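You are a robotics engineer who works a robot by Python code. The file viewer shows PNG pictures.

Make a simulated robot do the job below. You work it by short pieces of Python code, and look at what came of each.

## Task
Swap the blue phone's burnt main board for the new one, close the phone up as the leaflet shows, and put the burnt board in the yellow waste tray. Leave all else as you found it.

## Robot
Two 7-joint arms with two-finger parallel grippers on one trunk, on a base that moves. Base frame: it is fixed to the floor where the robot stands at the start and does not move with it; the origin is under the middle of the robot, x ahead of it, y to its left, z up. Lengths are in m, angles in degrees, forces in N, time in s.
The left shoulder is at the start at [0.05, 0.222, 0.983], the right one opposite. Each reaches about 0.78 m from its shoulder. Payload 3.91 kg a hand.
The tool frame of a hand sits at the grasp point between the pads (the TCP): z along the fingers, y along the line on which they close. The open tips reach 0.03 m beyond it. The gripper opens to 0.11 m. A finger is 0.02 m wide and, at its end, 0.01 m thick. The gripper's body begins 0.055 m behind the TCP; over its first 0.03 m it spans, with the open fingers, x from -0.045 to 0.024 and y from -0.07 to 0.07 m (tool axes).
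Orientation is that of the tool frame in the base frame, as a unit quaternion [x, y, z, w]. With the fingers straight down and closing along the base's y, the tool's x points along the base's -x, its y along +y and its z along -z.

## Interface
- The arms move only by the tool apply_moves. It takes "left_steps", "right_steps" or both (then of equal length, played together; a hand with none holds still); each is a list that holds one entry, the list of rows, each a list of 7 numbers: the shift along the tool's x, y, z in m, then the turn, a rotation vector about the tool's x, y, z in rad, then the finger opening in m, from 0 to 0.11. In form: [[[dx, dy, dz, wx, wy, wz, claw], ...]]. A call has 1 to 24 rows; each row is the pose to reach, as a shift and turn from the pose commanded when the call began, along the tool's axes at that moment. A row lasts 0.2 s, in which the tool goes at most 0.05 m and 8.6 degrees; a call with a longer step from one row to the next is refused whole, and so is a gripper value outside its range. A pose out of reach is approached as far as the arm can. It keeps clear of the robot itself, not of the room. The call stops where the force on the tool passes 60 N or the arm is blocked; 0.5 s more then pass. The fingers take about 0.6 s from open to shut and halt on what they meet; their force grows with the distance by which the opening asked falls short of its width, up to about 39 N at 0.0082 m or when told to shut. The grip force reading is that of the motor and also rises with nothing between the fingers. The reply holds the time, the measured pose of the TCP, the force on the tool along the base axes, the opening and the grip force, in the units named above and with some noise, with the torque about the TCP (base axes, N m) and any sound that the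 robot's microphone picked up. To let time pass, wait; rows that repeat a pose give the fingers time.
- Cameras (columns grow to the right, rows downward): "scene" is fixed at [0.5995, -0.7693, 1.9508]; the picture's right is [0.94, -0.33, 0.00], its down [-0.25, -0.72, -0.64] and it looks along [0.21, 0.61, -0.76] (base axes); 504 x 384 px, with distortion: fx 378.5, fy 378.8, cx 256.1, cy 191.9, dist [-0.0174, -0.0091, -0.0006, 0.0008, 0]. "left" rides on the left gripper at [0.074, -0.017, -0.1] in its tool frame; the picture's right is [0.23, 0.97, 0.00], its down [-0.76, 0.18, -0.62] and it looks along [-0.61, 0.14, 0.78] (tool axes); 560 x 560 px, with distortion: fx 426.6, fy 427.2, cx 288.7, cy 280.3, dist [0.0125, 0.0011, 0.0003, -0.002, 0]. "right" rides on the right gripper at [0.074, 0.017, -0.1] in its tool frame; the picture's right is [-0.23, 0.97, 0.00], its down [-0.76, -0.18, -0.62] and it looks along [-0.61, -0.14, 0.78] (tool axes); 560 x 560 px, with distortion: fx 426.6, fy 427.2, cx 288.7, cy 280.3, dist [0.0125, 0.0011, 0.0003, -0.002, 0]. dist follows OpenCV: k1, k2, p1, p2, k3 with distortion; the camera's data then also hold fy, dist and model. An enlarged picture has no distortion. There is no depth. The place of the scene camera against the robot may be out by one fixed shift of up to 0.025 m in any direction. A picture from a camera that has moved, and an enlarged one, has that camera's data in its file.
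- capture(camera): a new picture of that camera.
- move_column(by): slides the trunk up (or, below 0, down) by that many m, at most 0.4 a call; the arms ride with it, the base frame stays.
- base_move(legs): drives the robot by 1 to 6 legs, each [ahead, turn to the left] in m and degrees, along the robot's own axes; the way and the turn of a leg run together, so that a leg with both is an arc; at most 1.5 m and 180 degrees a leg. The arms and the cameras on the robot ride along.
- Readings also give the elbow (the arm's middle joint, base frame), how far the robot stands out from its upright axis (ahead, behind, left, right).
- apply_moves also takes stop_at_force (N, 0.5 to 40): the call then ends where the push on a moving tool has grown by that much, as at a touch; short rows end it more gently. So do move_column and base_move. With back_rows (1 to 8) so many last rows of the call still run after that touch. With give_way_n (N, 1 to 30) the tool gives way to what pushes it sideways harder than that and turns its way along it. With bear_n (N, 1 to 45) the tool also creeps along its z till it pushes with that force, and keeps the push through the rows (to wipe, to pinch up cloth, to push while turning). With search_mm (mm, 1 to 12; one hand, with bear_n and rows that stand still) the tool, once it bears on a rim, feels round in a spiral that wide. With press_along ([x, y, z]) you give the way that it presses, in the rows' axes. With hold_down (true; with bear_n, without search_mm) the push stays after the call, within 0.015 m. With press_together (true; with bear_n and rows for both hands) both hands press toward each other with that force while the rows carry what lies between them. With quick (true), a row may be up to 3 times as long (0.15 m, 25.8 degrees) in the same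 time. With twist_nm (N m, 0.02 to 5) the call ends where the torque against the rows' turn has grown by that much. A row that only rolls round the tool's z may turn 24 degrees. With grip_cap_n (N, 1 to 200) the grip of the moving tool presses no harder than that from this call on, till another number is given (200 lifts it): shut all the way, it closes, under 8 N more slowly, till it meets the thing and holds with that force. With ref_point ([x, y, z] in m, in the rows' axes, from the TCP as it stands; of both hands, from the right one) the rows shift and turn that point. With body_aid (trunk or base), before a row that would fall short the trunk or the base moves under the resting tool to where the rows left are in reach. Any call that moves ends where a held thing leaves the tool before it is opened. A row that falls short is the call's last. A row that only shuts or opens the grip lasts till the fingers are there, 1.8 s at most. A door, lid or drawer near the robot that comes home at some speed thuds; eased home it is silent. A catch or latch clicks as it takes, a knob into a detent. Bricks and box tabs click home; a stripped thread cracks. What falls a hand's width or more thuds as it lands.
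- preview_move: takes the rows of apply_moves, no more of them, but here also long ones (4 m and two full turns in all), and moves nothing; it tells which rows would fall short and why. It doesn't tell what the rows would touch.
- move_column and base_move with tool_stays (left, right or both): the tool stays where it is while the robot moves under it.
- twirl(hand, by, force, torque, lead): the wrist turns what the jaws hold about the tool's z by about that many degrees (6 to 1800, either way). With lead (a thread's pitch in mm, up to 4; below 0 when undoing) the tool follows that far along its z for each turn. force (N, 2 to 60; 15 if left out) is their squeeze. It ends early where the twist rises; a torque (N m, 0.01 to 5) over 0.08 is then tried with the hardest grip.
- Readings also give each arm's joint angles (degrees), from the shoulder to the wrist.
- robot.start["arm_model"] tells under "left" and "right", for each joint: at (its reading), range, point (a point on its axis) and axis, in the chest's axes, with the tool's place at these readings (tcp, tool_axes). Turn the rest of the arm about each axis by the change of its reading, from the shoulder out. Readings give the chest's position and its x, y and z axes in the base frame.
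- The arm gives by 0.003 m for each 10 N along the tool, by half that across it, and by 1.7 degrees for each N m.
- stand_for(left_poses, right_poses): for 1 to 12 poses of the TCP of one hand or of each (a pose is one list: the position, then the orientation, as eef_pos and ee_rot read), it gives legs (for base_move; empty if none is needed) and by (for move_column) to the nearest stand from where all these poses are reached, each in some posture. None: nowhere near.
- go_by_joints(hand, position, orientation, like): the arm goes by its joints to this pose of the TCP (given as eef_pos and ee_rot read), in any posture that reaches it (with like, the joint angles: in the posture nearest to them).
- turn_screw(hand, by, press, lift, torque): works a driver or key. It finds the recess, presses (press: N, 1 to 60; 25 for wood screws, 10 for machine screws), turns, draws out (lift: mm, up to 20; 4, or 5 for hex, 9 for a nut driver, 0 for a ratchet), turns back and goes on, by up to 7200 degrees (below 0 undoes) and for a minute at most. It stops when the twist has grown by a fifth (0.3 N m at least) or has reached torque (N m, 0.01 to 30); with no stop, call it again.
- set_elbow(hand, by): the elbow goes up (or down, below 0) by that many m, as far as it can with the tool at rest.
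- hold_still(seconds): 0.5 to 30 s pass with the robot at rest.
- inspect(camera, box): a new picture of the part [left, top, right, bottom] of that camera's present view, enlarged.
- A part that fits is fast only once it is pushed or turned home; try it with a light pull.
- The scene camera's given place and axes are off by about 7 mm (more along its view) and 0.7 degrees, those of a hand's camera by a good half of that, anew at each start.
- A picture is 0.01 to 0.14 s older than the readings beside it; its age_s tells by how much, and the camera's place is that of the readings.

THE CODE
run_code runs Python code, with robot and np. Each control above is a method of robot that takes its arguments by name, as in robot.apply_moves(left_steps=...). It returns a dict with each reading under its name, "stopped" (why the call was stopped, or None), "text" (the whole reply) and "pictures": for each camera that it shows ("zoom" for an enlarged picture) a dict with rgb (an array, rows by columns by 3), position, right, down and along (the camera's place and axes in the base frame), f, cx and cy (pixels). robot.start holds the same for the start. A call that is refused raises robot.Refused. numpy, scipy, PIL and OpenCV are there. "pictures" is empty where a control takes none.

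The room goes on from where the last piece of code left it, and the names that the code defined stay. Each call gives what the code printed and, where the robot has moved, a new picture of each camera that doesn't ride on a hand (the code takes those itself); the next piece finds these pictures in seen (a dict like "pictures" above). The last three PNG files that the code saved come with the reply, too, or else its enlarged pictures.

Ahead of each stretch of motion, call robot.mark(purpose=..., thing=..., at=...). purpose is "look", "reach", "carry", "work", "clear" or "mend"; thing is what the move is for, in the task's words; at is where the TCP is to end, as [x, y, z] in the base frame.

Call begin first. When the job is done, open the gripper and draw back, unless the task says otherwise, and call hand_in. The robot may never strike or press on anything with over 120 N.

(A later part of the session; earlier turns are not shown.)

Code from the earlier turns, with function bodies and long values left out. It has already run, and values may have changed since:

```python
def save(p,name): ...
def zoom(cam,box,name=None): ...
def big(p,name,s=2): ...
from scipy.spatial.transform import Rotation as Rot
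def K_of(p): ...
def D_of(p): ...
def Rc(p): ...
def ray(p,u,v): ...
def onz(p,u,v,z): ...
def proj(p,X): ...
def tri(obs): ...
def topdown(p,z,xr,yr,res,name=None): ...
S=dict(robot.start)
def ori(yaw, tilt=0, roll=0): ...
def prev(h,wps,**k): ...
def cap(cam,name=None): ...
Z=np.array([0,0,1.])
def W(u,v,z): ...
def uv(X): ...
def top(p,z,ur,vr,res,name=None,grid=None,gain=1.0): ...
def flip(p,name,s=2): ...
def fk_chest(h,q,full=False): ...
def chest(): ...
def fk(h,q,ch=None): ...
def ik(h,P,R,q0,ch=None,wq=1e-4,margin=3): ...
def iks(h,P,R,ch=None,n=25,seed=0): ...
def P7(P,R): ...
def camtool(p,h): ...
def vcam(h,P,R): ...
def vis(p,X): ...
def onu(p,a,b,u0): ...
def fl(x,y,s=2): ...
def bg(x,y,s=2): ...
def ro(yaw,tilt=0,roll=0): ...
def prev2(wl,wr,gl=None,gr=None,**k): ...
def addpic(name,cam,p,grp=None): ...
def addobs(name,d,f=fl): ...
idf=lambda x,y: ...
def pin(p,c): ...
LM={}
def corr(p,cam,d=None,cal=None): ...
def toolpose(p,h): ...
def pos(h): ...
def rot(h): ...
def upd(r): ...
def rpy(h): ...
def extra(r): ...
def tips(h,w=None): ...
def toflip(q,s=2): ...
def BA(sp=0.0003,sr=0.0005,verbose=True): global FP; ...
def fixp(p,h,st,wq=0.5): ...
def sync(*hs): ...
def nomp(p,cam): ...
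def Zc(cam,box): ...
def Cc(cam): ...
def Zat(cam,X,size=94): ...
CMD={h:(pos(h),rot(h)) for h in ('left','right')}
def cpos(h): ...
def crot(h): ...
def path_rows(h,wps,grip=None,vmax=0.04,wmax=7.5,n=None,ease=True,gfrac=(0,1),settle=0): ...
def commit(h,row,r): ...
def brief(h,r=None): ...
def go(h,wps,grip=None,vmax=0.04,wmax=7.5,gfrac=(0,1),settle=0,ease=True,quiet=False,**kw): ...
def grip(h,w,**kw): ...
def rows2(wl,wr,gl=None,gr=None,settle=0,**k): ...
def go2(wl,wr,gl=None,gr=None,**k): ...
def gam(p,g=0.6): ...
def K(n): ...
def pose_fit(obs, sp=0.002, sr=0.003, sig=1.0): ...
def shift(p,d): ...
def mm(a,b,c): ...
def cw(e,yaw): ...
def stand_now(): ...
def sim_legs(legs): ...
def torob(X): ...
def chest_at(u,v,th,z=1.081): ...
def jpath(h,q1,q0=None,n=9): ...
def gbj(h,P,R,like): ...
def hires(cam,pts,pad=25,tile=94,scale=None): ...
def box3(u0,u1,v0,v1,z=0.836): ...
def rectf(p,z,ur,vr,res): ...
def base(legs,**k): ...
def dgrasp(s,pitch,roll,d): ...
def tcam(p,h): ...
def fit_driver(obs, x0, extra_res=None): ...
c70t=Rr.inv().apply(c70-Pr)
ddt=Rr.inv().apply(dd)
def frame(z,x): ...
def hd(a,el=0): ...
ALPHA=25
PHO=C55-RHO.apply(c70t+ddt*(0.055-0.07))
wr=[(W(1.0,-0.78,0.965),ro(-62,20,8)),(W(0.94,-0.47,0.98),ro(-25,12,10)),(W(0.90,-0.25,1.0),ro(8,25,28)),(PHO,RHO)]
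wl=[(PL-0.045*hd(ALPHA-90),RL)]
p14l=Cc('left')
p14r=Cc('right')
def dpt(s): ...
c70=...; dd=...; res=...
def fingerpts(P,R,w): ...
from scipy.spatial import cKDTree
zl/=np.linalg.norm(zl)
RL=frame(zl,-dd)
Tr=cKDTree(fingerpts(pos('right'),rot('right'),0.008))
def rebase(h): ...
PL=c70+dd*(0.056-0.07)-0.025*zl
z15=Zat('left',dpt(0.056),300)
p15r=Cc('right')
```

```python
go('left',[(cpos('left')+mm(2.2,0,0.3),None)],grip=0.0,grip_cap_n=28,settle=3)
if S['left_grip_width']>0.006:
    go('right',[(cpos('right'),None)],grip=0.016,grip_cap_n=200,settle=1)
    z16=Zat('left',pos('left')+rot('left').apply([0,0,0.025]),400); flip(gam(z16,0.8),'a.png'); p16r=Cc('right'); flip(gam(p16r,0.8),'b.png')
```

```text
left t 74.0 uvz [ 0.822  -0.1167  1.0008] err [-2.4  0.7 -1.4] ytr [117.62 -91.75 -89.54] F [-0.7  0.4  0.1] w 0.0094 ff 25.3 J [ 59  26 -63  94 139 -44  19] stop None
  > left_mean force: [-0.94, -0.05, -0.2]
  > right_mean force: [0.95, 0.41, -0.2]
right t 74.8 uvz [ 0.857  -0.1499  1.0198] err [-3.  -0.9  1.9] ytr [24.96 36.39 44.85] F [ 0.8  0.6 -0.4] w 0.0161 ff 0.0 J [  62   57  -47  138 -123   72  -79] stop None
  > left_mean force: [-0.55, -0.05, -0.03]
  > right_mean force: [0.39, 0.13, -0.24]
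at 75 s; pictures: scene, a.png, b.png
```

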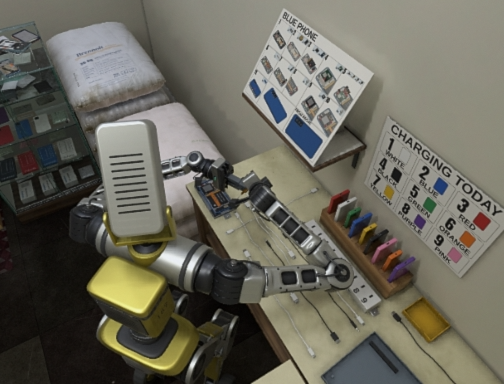

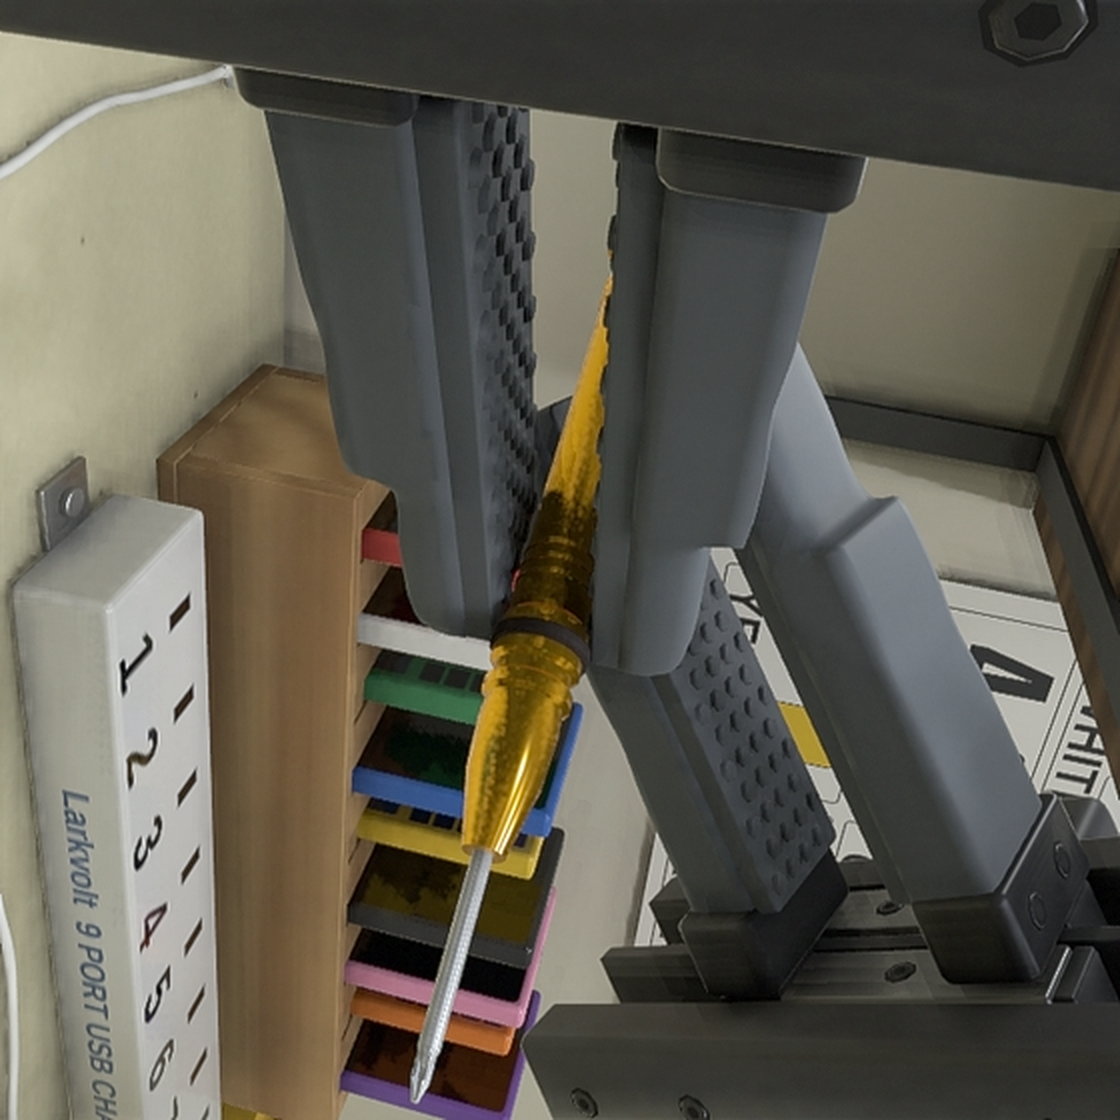

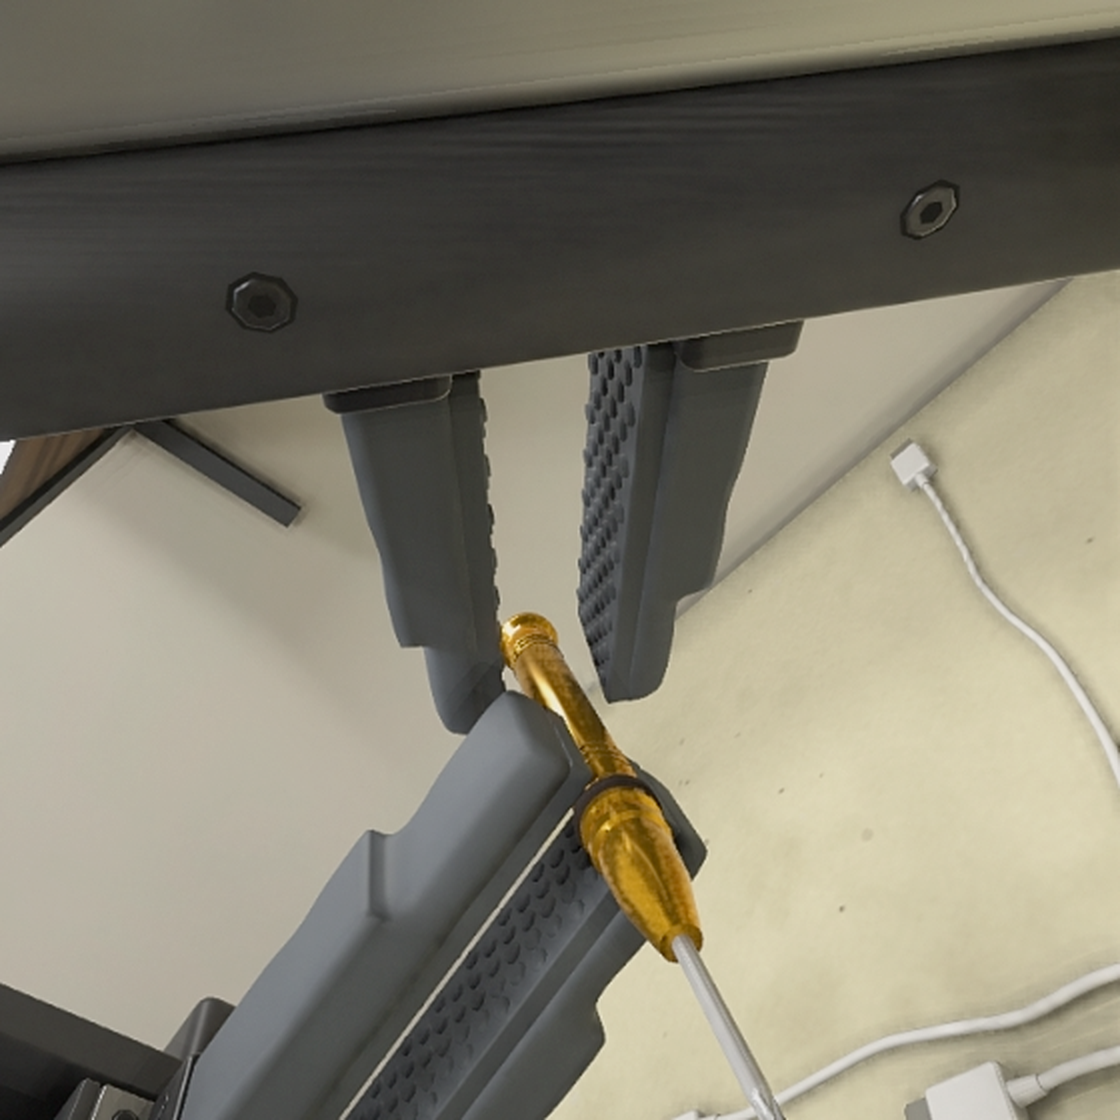

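```python
c70,dd,res=fit_driver([(z16,0.0,*fl(417,1100)),(z16,0.0217,*fl(484,849)),(z16,0.0452,*fl(541,647)),(p16r,0.111,*fl(530,638)),(p16r,0.0452,*fl(621,818)),(p16r,0.0217,*fl(683,944))],np.r_[c70,dd])
cL=rot('left').inv().apply(c70-pos('left')); dL=rot('left').inv().apply(dd); print(cL,dL,res.round(1))
def handpts(h,P,R,w):
    sy=1 if h=='right' else -1
    b=[[x,y,z] for x in np.linspace(-0.024,0.024,5) for y in np.linspace(-0.07,0.07,15) for z in np.linspace(-0.11,-0.055,6)]+[[x,y,z] for x in(-0.045,-0.035) for y in(-0.015,0,0.015) for z in(-0.06,-0.075,-0.09)]
    b+=[[0.074+a,sy*0.017+c,-0.1+d] for a in(-.018,0,.018) for c in(-.018,0,.018) for d in(-.018,0,.018)]
    b+=[[0.048*np.cos(a),0.048*np.sin(a),z] for a in np.arange(0,6.28,0.3) for z in np.arange(-0.24,-0.11,0.012)]
    return np.vstack([fingerpts(P,R,w),P+R.apply(b)])
def rowpose(h,r_): return cpos(h)+crot(h).apply(r_[:3]),crot(h)*Rot.from_rotvec(r_[3:6])
rebase('left'); rebase('right')
RL2=ro(-64,90); RL2=Rot.align_vectors([Z],[RL2.apply(dL)])[0]*RL2
PL2=W(0.815,-0.12,0.98)
axp=PL2+RL2.apply(cL)           # point s=0.07 on the vertical axis
RR2=ro(26); PR2=axp+Z*(0.0297+0.0005)
c=cpos('right'); zr_=crot('right').apply([0,0,1])
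wr=[(c-0.03*zr_,crot('right'),0.015),(PR2+0.035*hd(206)+Z*0.03,ro(26,10,12)),(PR2+0.032*hd(206)+Z*0.012,RR2,0.012)]
wl=[(cpos('left')+mm(0,0,-3),crot('left'),0.0015),(PL2,RL2)]
a,b=rows2(wl,wr,gr=0.024,wmax=8)
for ra,rb in zip(a,b):
    Pl,Rl=rowpose('left',ra); Pr,Rr=rowpose('right',rb); T=cKDTree(handpts('right',Pr,Rr,rb[6]))
    D=Pl+Rl.apply([cL+dL*(s-0.07) for s in np.arange(0,0.114,0.003)]); HL=handpts('left',Pl,Rl,0.009)
    print(round(T.query(HL)[0].min(),3),round(T.query(D)[0].min(),3),HL[:,2].min().round(3),end=' | ')
prev2(wl,wr,gr=0.024,wmax=8)
```

```text
[-0.0136 -0.0002  0.0271] [-0.9996 -0.0068  0.0267] [ 1.2  2.5  1.6 -3.2  2.  -1.7 -0.6 -0.8  2.8  1.7  2.3  1.  -0. ]
0.005 0.009 0.93 | 0.006 0.017 0.928 | 0.01 0.023 0.925 | 0.012 0.024 0.921 | 0.015 0.026 0.919 | 0.016 0.029 0.918 | 0.018 0.031 0.919 | 0.021 0.034 0.92 | 0.024 0.037 0.91 | 0.027 0.038 0.901 | 0.029 0.036 0.894 | 0.026 0.031 0.889 | 0.02 0.027 0.886 | 0.016 0.025 0.885 | 14 every row is in reach
at 75 s; pictures: scene
```

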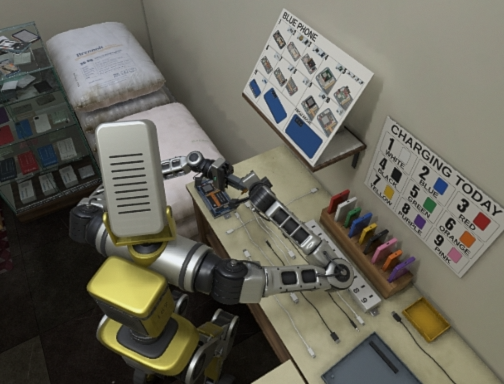

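```python
robot.mark(purpose='reach',thing='screwdriver, from behind',at=list(PR2))
go2(wl,wr,gr=0.024,wmax=8,settle=1)
p17r=Cc('right'); flip(gam(p17r,0.8),'a.png'); z17=Zat('left',pos('left')+rot('left').apply([0,0,0.025]),400); flip(gam(z17,0.8),'b.png')
def dptL(s): return pos('left')+rot('left').apply(cL+dL*(s-0.07))
print(toflip(proj(p17r,[dptL(0),dptL(0.0217),dptL(0.0452),dptL(0.111)])))
```

```text
left t 78.4 uvz [ 0.816  -0.1209  0.9812] err [ 1.  -0.9  1.2] ytr [-64.06  91.58  -0.47] F [-0.9 -0.3  0.7] w 0.0094 ff 25.6 J [ 45  20 -47  95 122 -53 -64] stop None
right t 78.4 uvz [ 0.7989 -0.1577  1.037 ] err [1.  0.4 0.5] ytr [26.15  0.32  0.12] F [ 0.2 -0.5 -0.2] w 0.0242 ff 0.0 J [105  33 -78 108 -72 104 -91] stop None
[[523.0218 729.0856]
 [520.8983 688.39  ]
 [518.2022 636.5453]
 [507.2054 423.0166]]
at 78 s; pictures: scene, a.png, b.png
```

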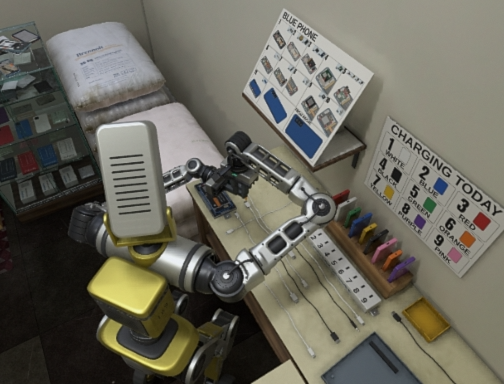

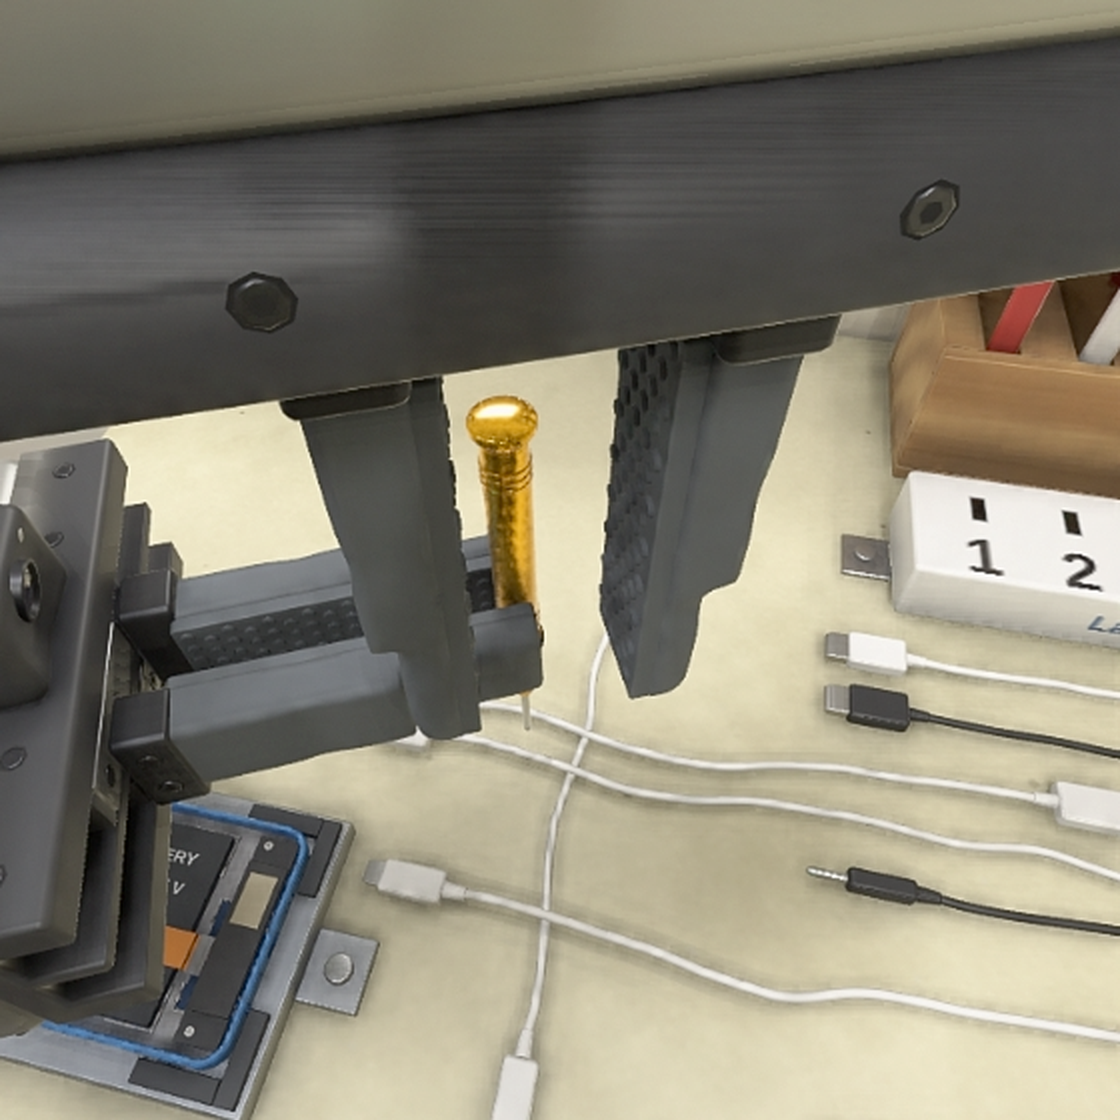

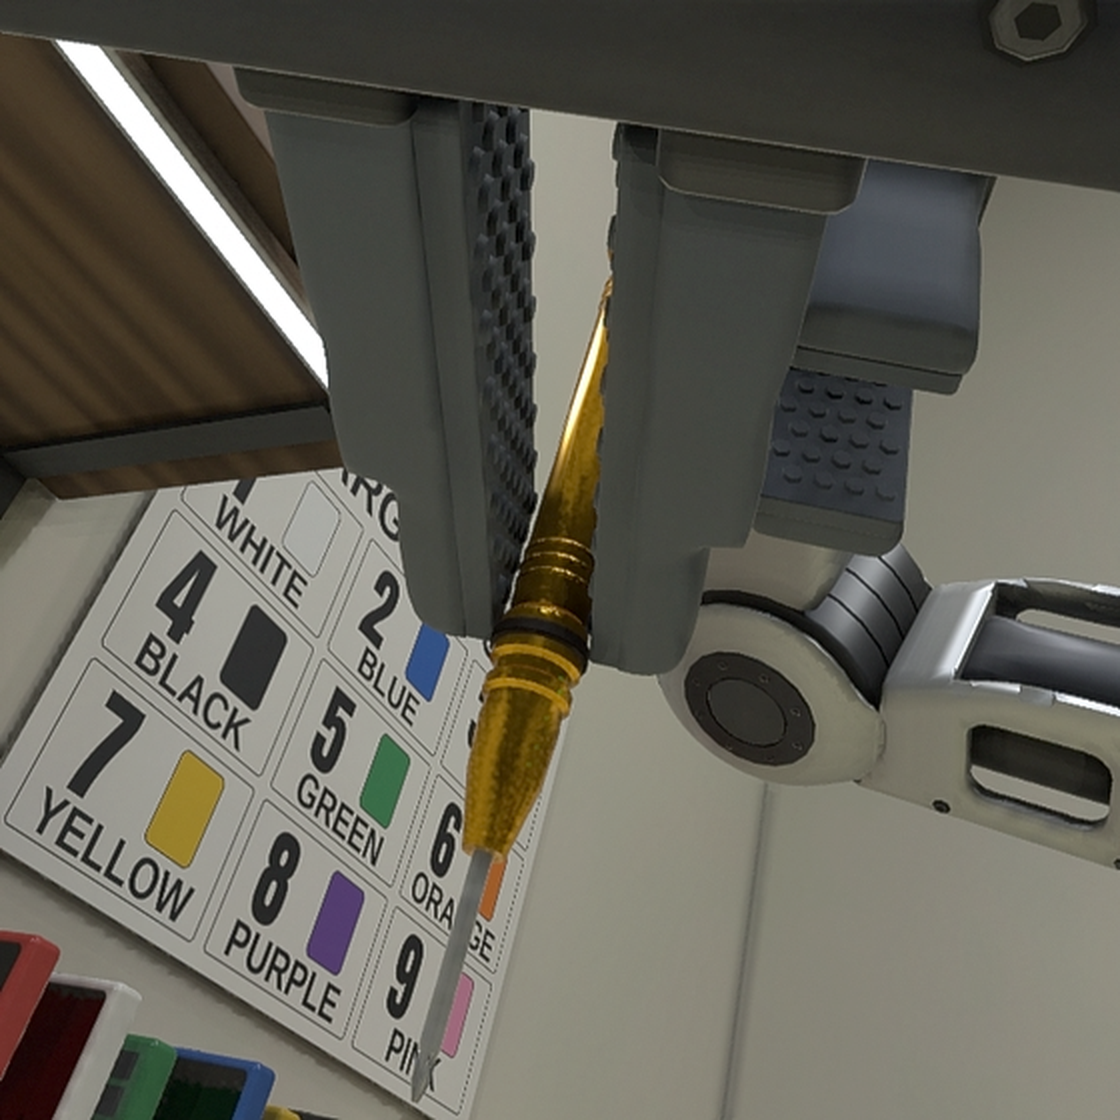

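```python
c70,dd,res=fit_driver([(z17,0.0,*fl(417,1100)),(z17,0.0217,*fl(484,849)),(z17,0.0452,*fl(541,647)),(p17r,0.111,*fl(502,421)),(p17r,0.0,*fl(527,729))],np.r_[dptL(0.07),Z])
print(uv(c70),uv(dd),res.round(1))
dd2=rot('left').apply(dL); xr=hd(26); ddm=dd-xr*((dd-dd2)@xr)*0.7; ddm/=np.linalg.norm(ddm); print(uv(ddm))
rebase('right')
RR2=Rot.align_vectors([ddm],[Z])[0]*ro(26); PR2=c70+ddm*(0.0297+0.0)
go('right',[(PR2+0.008*hd(206)+Z*0.004,RR2),(PR2,RR2,0.005)],vmax=0.012,grip=0.019,settle=2)
z18=Zat('right',c70,300); flip(gam(z18,0.8),'a.png'); z18l=Zat('left',pos('left')+rot('left').apply([-0.02,0,0.025]),200); flip(gam(z18l,0.6),'b.png')
```

```text
[ 0.8276 -0.1447  0.9959] [-0.0021  0.0183  0.9998] [-1.4  3.   0.1 -2.9  1.2 -0.9  0.3 -0.5  0.7  0.4  0. ]
[-0.005   0.0168  0.9998]
right t 79.9 uvz [ 0.8287 -0.1447  1.0246] err [ 1.2 -0.5 -1. ] ytr [26.14 -0.42 -1.02] F [ 0.7 -0.3  0. ] w 0.0187 ff 0.0 J [106  33 -84 102 -73 102 -98] stop None
  > left_mean force: [0.4, -0.24, 0.01]
  > right_mean force: [0.12, -0.29, -0.2]
at 80 s; pictures: scene, a.png, b.png
```

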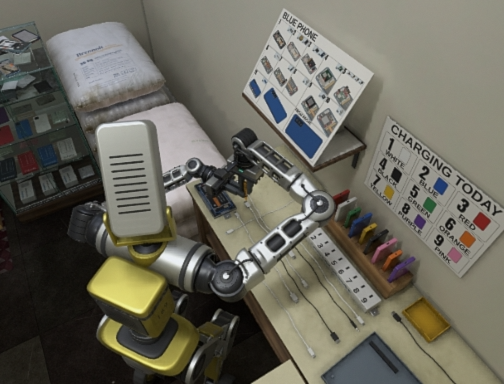

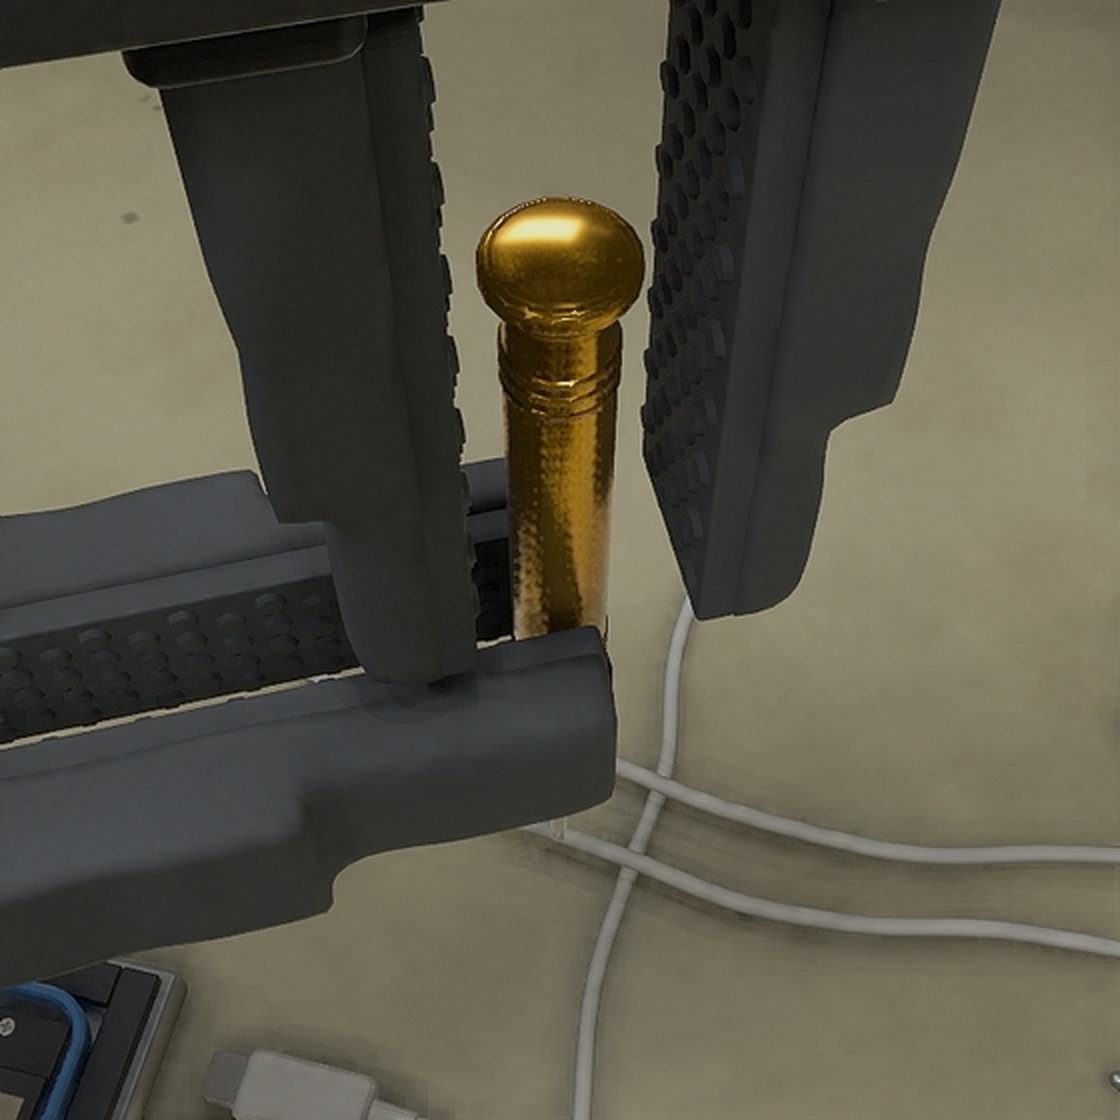

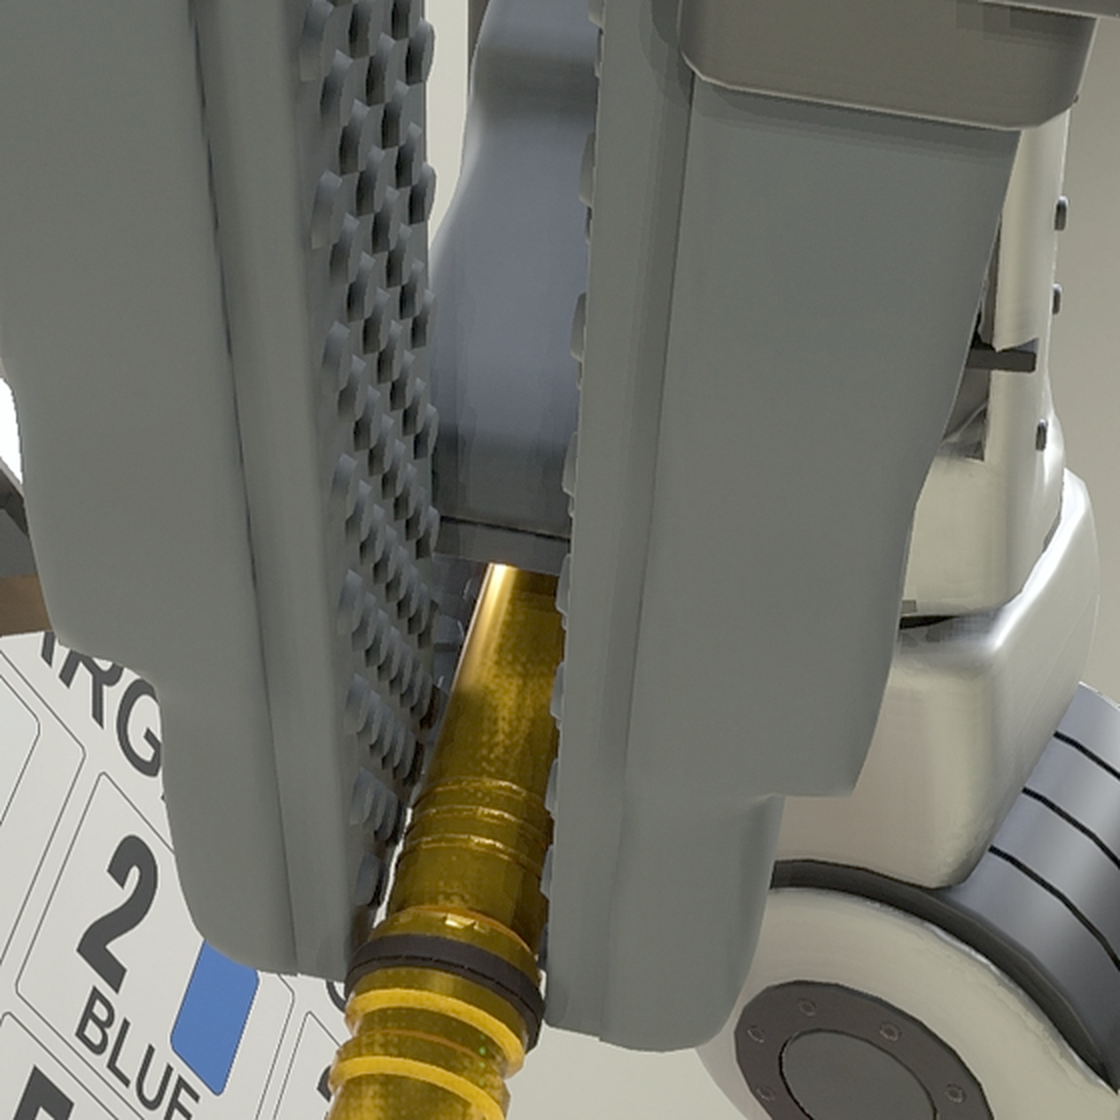

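```python
z18l2=Zat('left',pos('left')+rot('left').apply([0,0,0.025]),400)
print(z18l2['cx'],z17['cx'],z18l2['cy'],z17['cy'])
o=[(z18l2,s_,u_+z18l2['cx']-z17['cx'],v_+z18l2['cy']-z17['cy']) for s_,(u_,v_) in((0,fl(417,1100)),(0.0217,fl(484,849)),(0.0452,fl(541,647)))]
c70,dd,res=fit_driver(o+[(z18,0.111,*fl(560,265)),(z18,0.0,*fl(559,839))],np.r_[c70,dd])
Ri=rot('right').inv(); print(res.round(1),[ (Ri.apply(c70+dd*(s-0.07)-pos('right'))*1000).round(2) for s in(0,0.07,0.111)])
print('left plane', [ (Ri.apply(dptL(s)-pos('right'))*1000).round(2) for s in(0,0.07,0.111)])
print('cap dia',167/2/z18['f']*((c70+dd*0.041-z18['position'])@z18['along']))
print(toflip(proj(z18l,tips('right'))))
```

```text
288.4 288.4 351.3 351.3
[-0.1  4.5  1.2 -2.2  2.1 -0.7  0.1 -1.3 -0.7 -2.8 -0. ] [array([ 0.3 ,  0.77, 98.68]), array([ 0.83,  0.62, 28.68]), array([  1.13,   0.53, -12.32])]
left plane [array([ 0.35,  2.23, 99.22]), array([ 1.03,  0.81, 29.23]), array([  1.44,  -0.03, -11.76])]
cap dia 0.012235626541896336
[[683.8795 594.5488]
 [365.4281 535.6106]
 [658.865  784.8556]
 [372.7939 728.6034]]
at 80 s; pictures: 339_zoom.png
```

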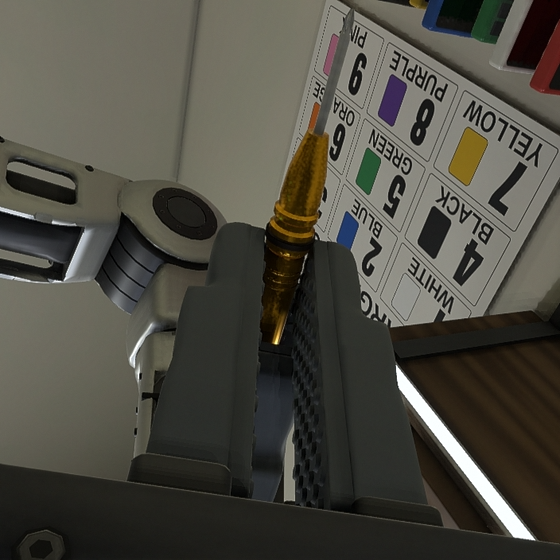

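```python
go('right',[(cpos('right')+crot('right').apply([0.0007,0.0006,0]),None)],grip=0.0,grip_cap_n=200,settle=3)
if S['right_grip_width']>0.006:
    robot.mark(purpose='clear',thing='screwdriver',at=list(cpos('left')-0.04*crot('left').apply([0,0,1])))
    go('left',[(cpos('left'),None)],grip=0.03,grip_cap_n=200)
    z19=Zat('right',pos('right')+rot('right').apply([0,0,0.04]),300); flip(gam(z19,0.8),'a.png'); p19l=Cc('left'); flip(gam(p19l,0.7),'b.png')
```

```text
right t 81.1 uvz [ 0.8281 -0.1446  1.0234] err [ 1.5 -0.6 -2.2] ytr [26.16 -0.44 -1.05] F [ 1.1 -1.2  0.4] w 0.0097 ff 39.8 J [106  32 -84 102 -73 102 -98] stop None
  > left_mean force: [-1.83, 0.2, -0.01]
  > right_mean force: [1.28, -0.33, -0.08]
left t 81.7 uvz [ 0.8151 -0.1202  0.9803] err [ 0.1 -0.2  0.3] ytr [-63.67  91.41  -0.13] F [ 0.3 -0.6  0.4] w 0.0305 ff 0.0 J [ 44  20 -47  95 121 -52 -64] stop None
  > left_mean force: [-0.86, 0.24, -0.32]
  > right_mean force: [0.3, -0.35, 0.07]
at 82 s; pictures: scene, a.png, b.png
```

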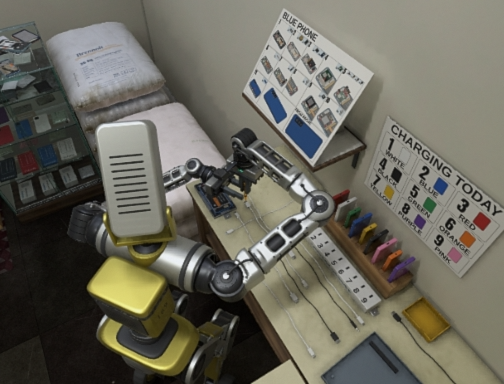

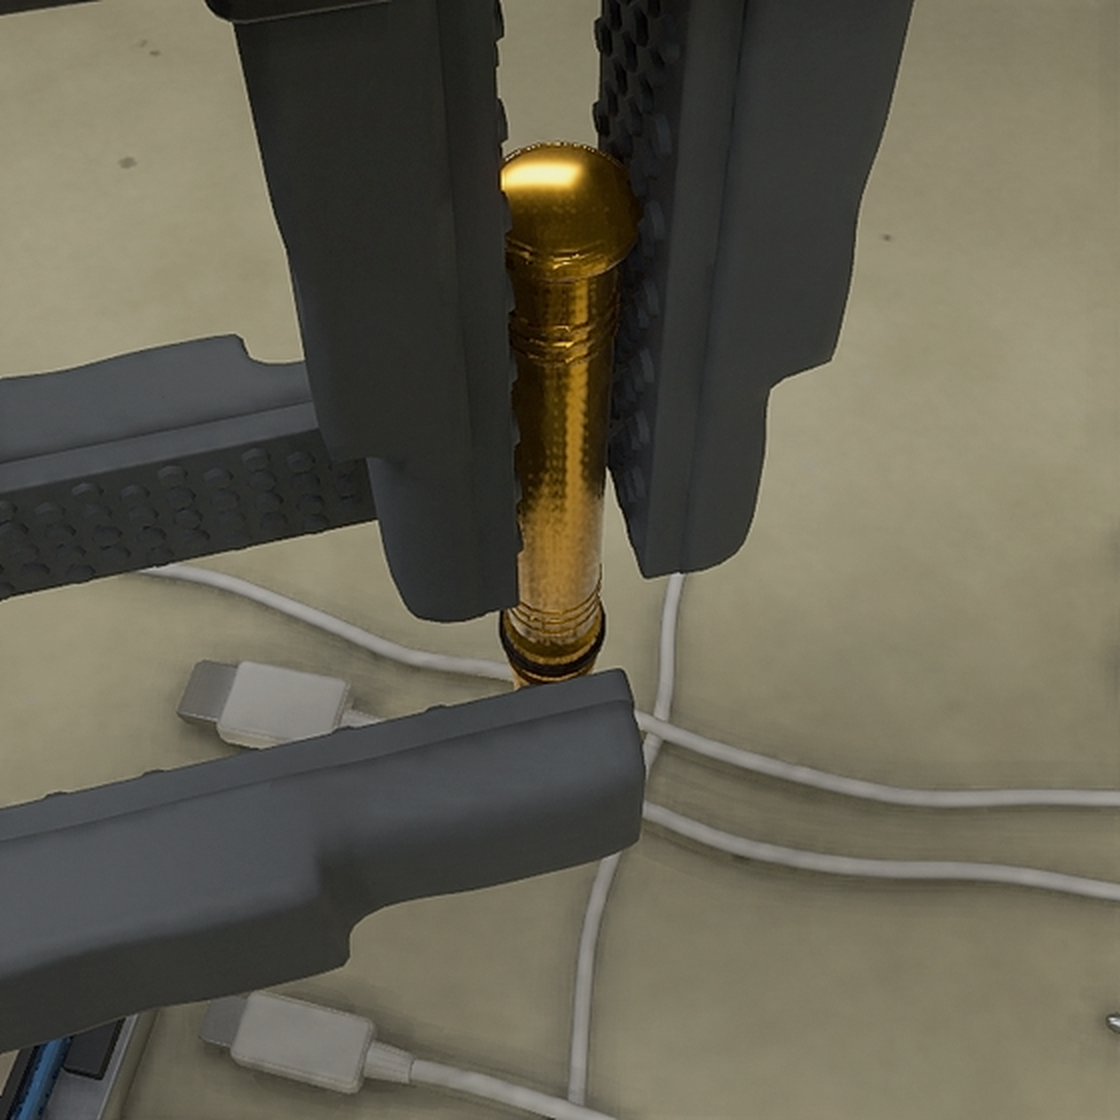

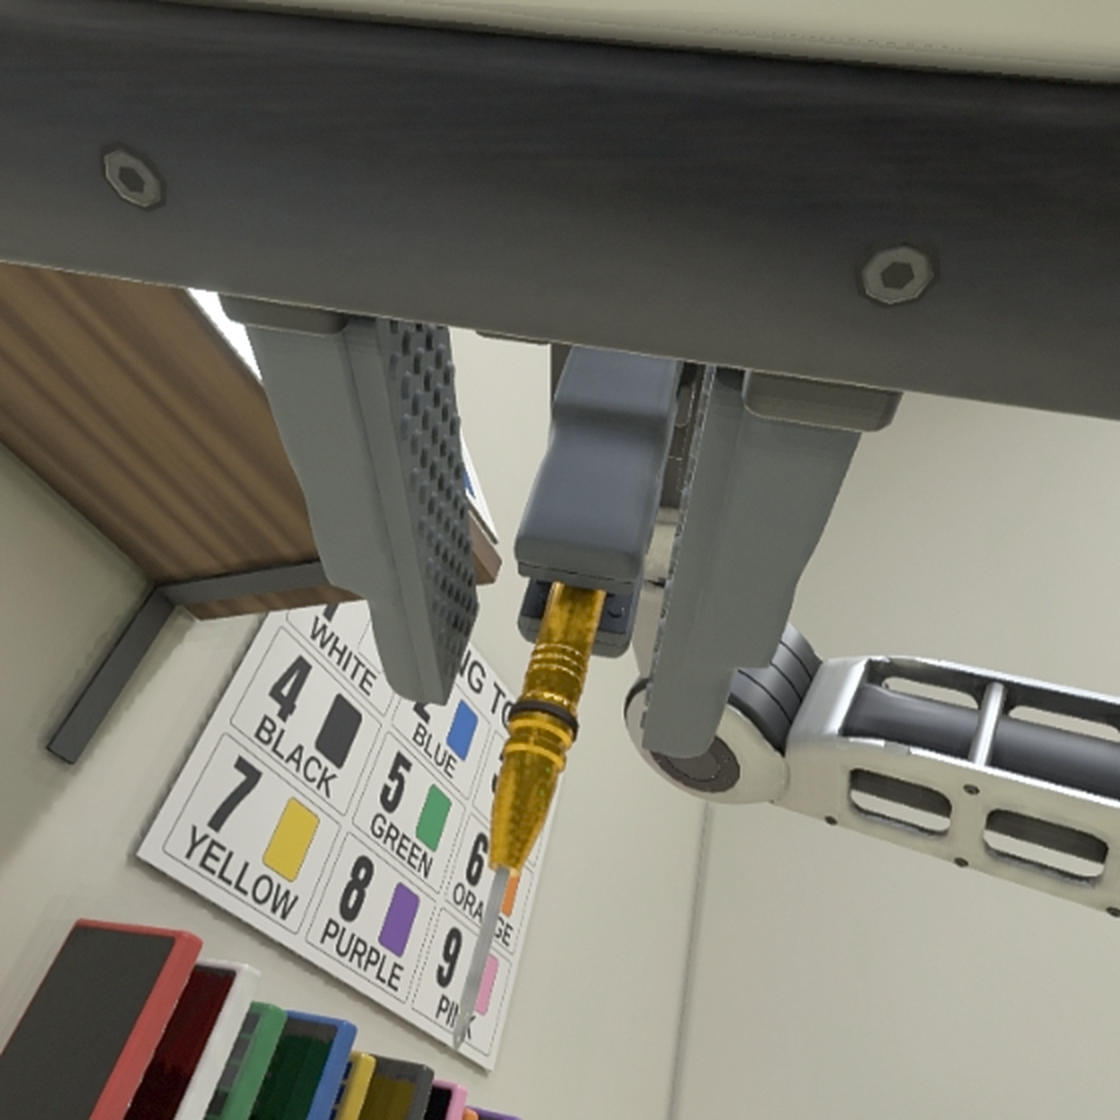

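```python
TIP=np.array([0.0,0.0,0.0987])
def tipw(): return pos('right')+rot('right').apply(TIP)
z20=Zat('left',tipw()+Z*0.005,94); flip(gam(z20,0.7),'a.png')
T0=W(0.765,0.05,0.838)
sweep=np.vstack([handpts('right',LM[k]+Z*(0.0987+dz),ro(y),0.01)[::3] for k in('scr1','scr2','scr3') for y in range(0,360,15) for dz in(0,0.02)]); TS=cKDTree(sweep)
for yaw,tilt,d,z in[(-30,38,0.10,0.90),(-30,38,0.12,0.905),(-30,45,0.11,0.90),(-30,30,0.13,0.89),(-40,35,0.125,0.90)]:
    P=W(0.765,0.05,z)-d*hd(yaw+8); R=ro(yaw,tilt); pv=vcam('left',P,R); v_=T0-pv['position']
    print(yaw,tilt,d,z,'clear',TS.query(handpts('left',P,R,0.11))[0].min().round(3),'dist',np.linalg.norm(v_).round(3),'dep',np.degrees(np.arcsin(-v_[2]/np.linalg.norm(v_))).round(0),proj(pv,[LM['scr1'],LM['scr2'],LM['scr3']]).round(0).tolist(),uv(P))
```

```text
-30 38 0.1 0.9 clear 0.023 dist 0.241 dep 24.0 [[330.0, 192.0], [265.0, 201.0], [286.0, 225.0]] [0.6723 0.0875 0.9   ]
-30 38 0.12 0.905 clear 0.035 dist 0.261 dep 23.0 [[326.0, 200.0], [267.0, 207.0], [286.0, 229.0]] [0.6537 0.095  0.905 ]
-30 45 0.11 0.9 clear 0.04 dist 0.248 dep 19.0 [[334.0, 177.0], [271.0, 182.0], [291.0, 202.0]] [0.663  0.0912 0.9   ]
-30 30 0.13 0.89 clear 0.038 dist 0.266 dep 23.0 [[315.0, 260.0], [258.0, 268.0], [276.0, 288.0]] [0.6445 0.0987 0.89  ]
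-40 35 0.125 0.9 clear 0.037 dist 0.265 dep 23.0 [[313.0, 220.0], [263.0, 232.0], [289.0, 252.0]] [0.659  0.1162 0.9   ]
at 82 s; pictures: a.png
```

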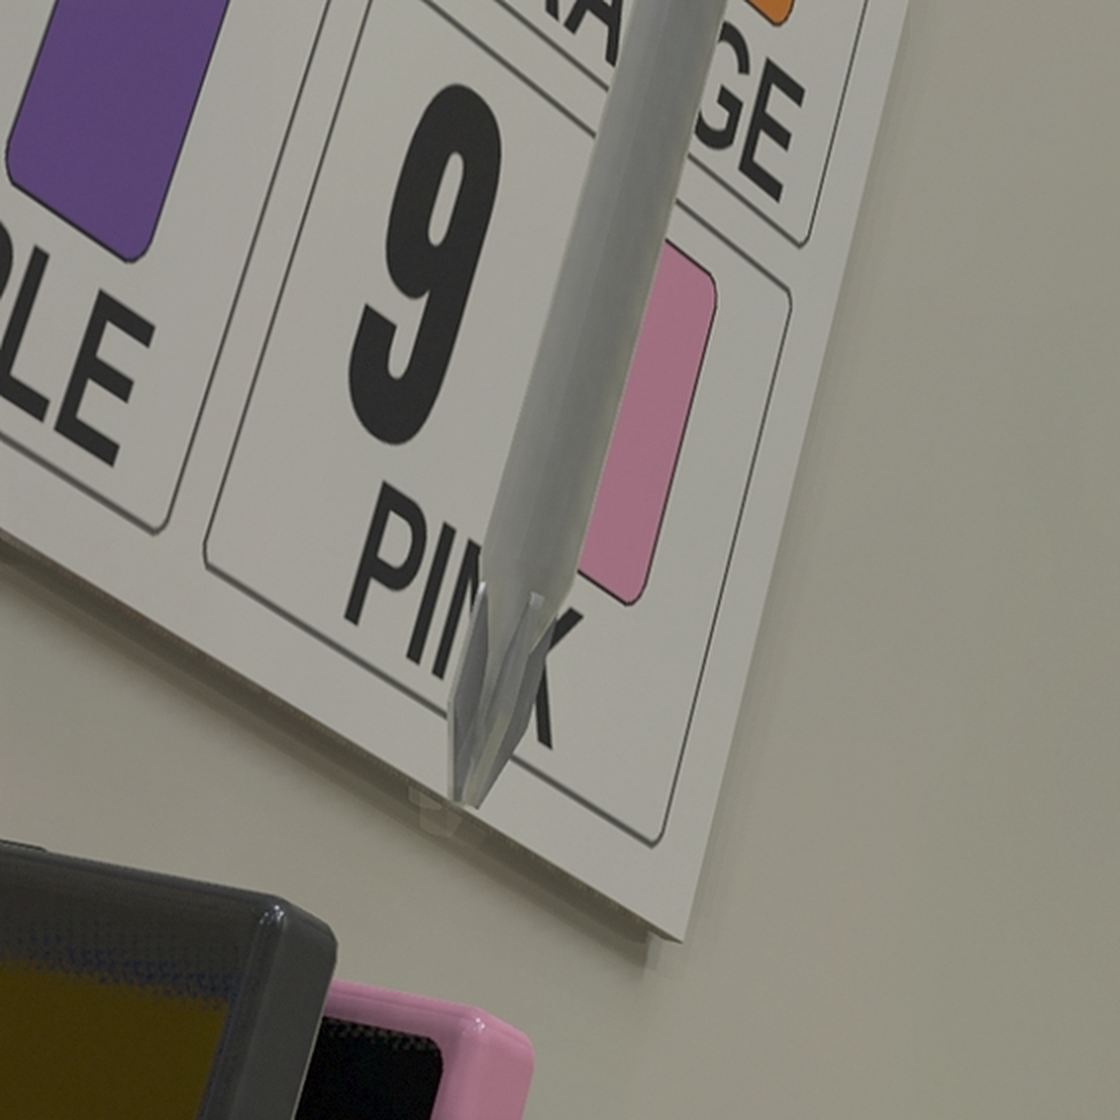

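```python
POBS=W(0.765,0.05,0.90)-0.105*hd(-22); ROBS=ro(-30,38)
zl=crot('left').apply([0,0,1])
wl=[(cpos('left')-0.05*zl,crot('left'),0.02),(W(0.70,0.05,0.95),ro(-40,55)),(POBS,ROBS)]
s2=LM['scr2']
wr=[(cpos('right')+mm(0,0,2),crot('right'),0.0007),(W(0.785,-0.03,1.0),ro(10),0.025),(s2+Z*(0.0987+0.02),ro(0),0.02),(s2+Z*(0.0987+0.008),ro(0),0.008)]
def clear2(wl,wr,**k):
    a,b=rows2(wl,wr,**k); o=[]
    for ra,rb in zip(a,b):
        Pl,Rl=rowpose('left',ra); Pr,Rr=rowpose('right',rb); HR=np.vstack([handpts('right',Pr,Rr,rb[6]),Pr+Rr.apply([[0,0,z] for z in np.arange(0.03,0.1,0.004)])])
        HL=handpts('left',Pl,Rl,ra[6]); o.append((round(cKDTree(HR).query(HL)[0].min(),3),HL[:,2].min().round(3)))
    print([tuple(map(float,x)) for x in o])
clear2(wl,wr,gl=0.11,wmax=8)
pv=prev2(wl,wr,gl=0.11,wmax=8)
```

```text
[(0.008, 0.885), (0.016, 0.884), (0.032, 0.884), (0.041, 0.888), (0.04, 0.894), (0.035, 0.9), (0.029, 0.906), (0.031, 0.911), (0.034, 0.916), (0.033, 0.921), (0.023, 0.915), (0.024, 0.897), (0.032, 0.88), (0.037, 0.87)]
14 every row is in reach
at 82 s; pictures: scene
```

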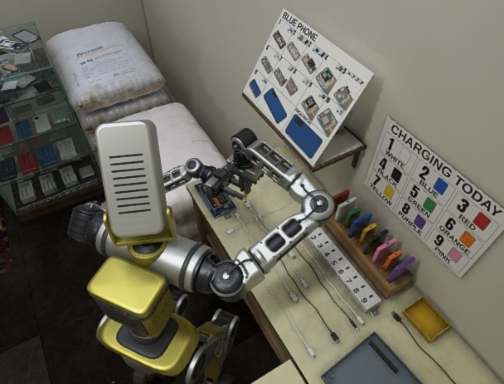

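```python
robot.mark(purpose='reach',thing='first shield screw',at=list(s2+Z*0.0987))
go2(wl,wr,gl=0.11,wmax=8,settle=1)
def look2(X=None,size=94,g=0.65):
    X=tipw() if X is None else X
    a=Zat('left',X,size); b=Zat('right',X,size); flip(gam(a,g),'a.png'); flip(gam(b,g),'b.png'); return a,b
a21,b21=look2(s2+Z*0.003)
print(toflip(proj(a21,[s2,tipw()])),toflip(proj(b21,[s2,tipw()])))
```

```text
left t 84.9 uvz [0.6671 0.088  0.901 ] err [-0.6 -1.3  1. ] ytr [-29.82  38.03   0.1 ] F [0.5 0.7 0.3] w 0.1077 ff 0.1 J [ 53  65 -53 120  90 -63 -19] stop None
right t 84.9 uvz [0.7532 0.0348 0.9415] err [-0.5 -0.9 -2.7] ytr [-0.14 -0.07  0.03] F [-0.6  0.2 -0.9] w 0.0097 ff 38.8 J [ 99  -3 -93  68 -80  90 -72] stop None
[[539.8594 614.005 ]
 [579.681  512.7705]] [[554.1751 577.0145]
 [577.3774 536.6032]]
at 85 s; pictures: scene, a.png, b.png
```

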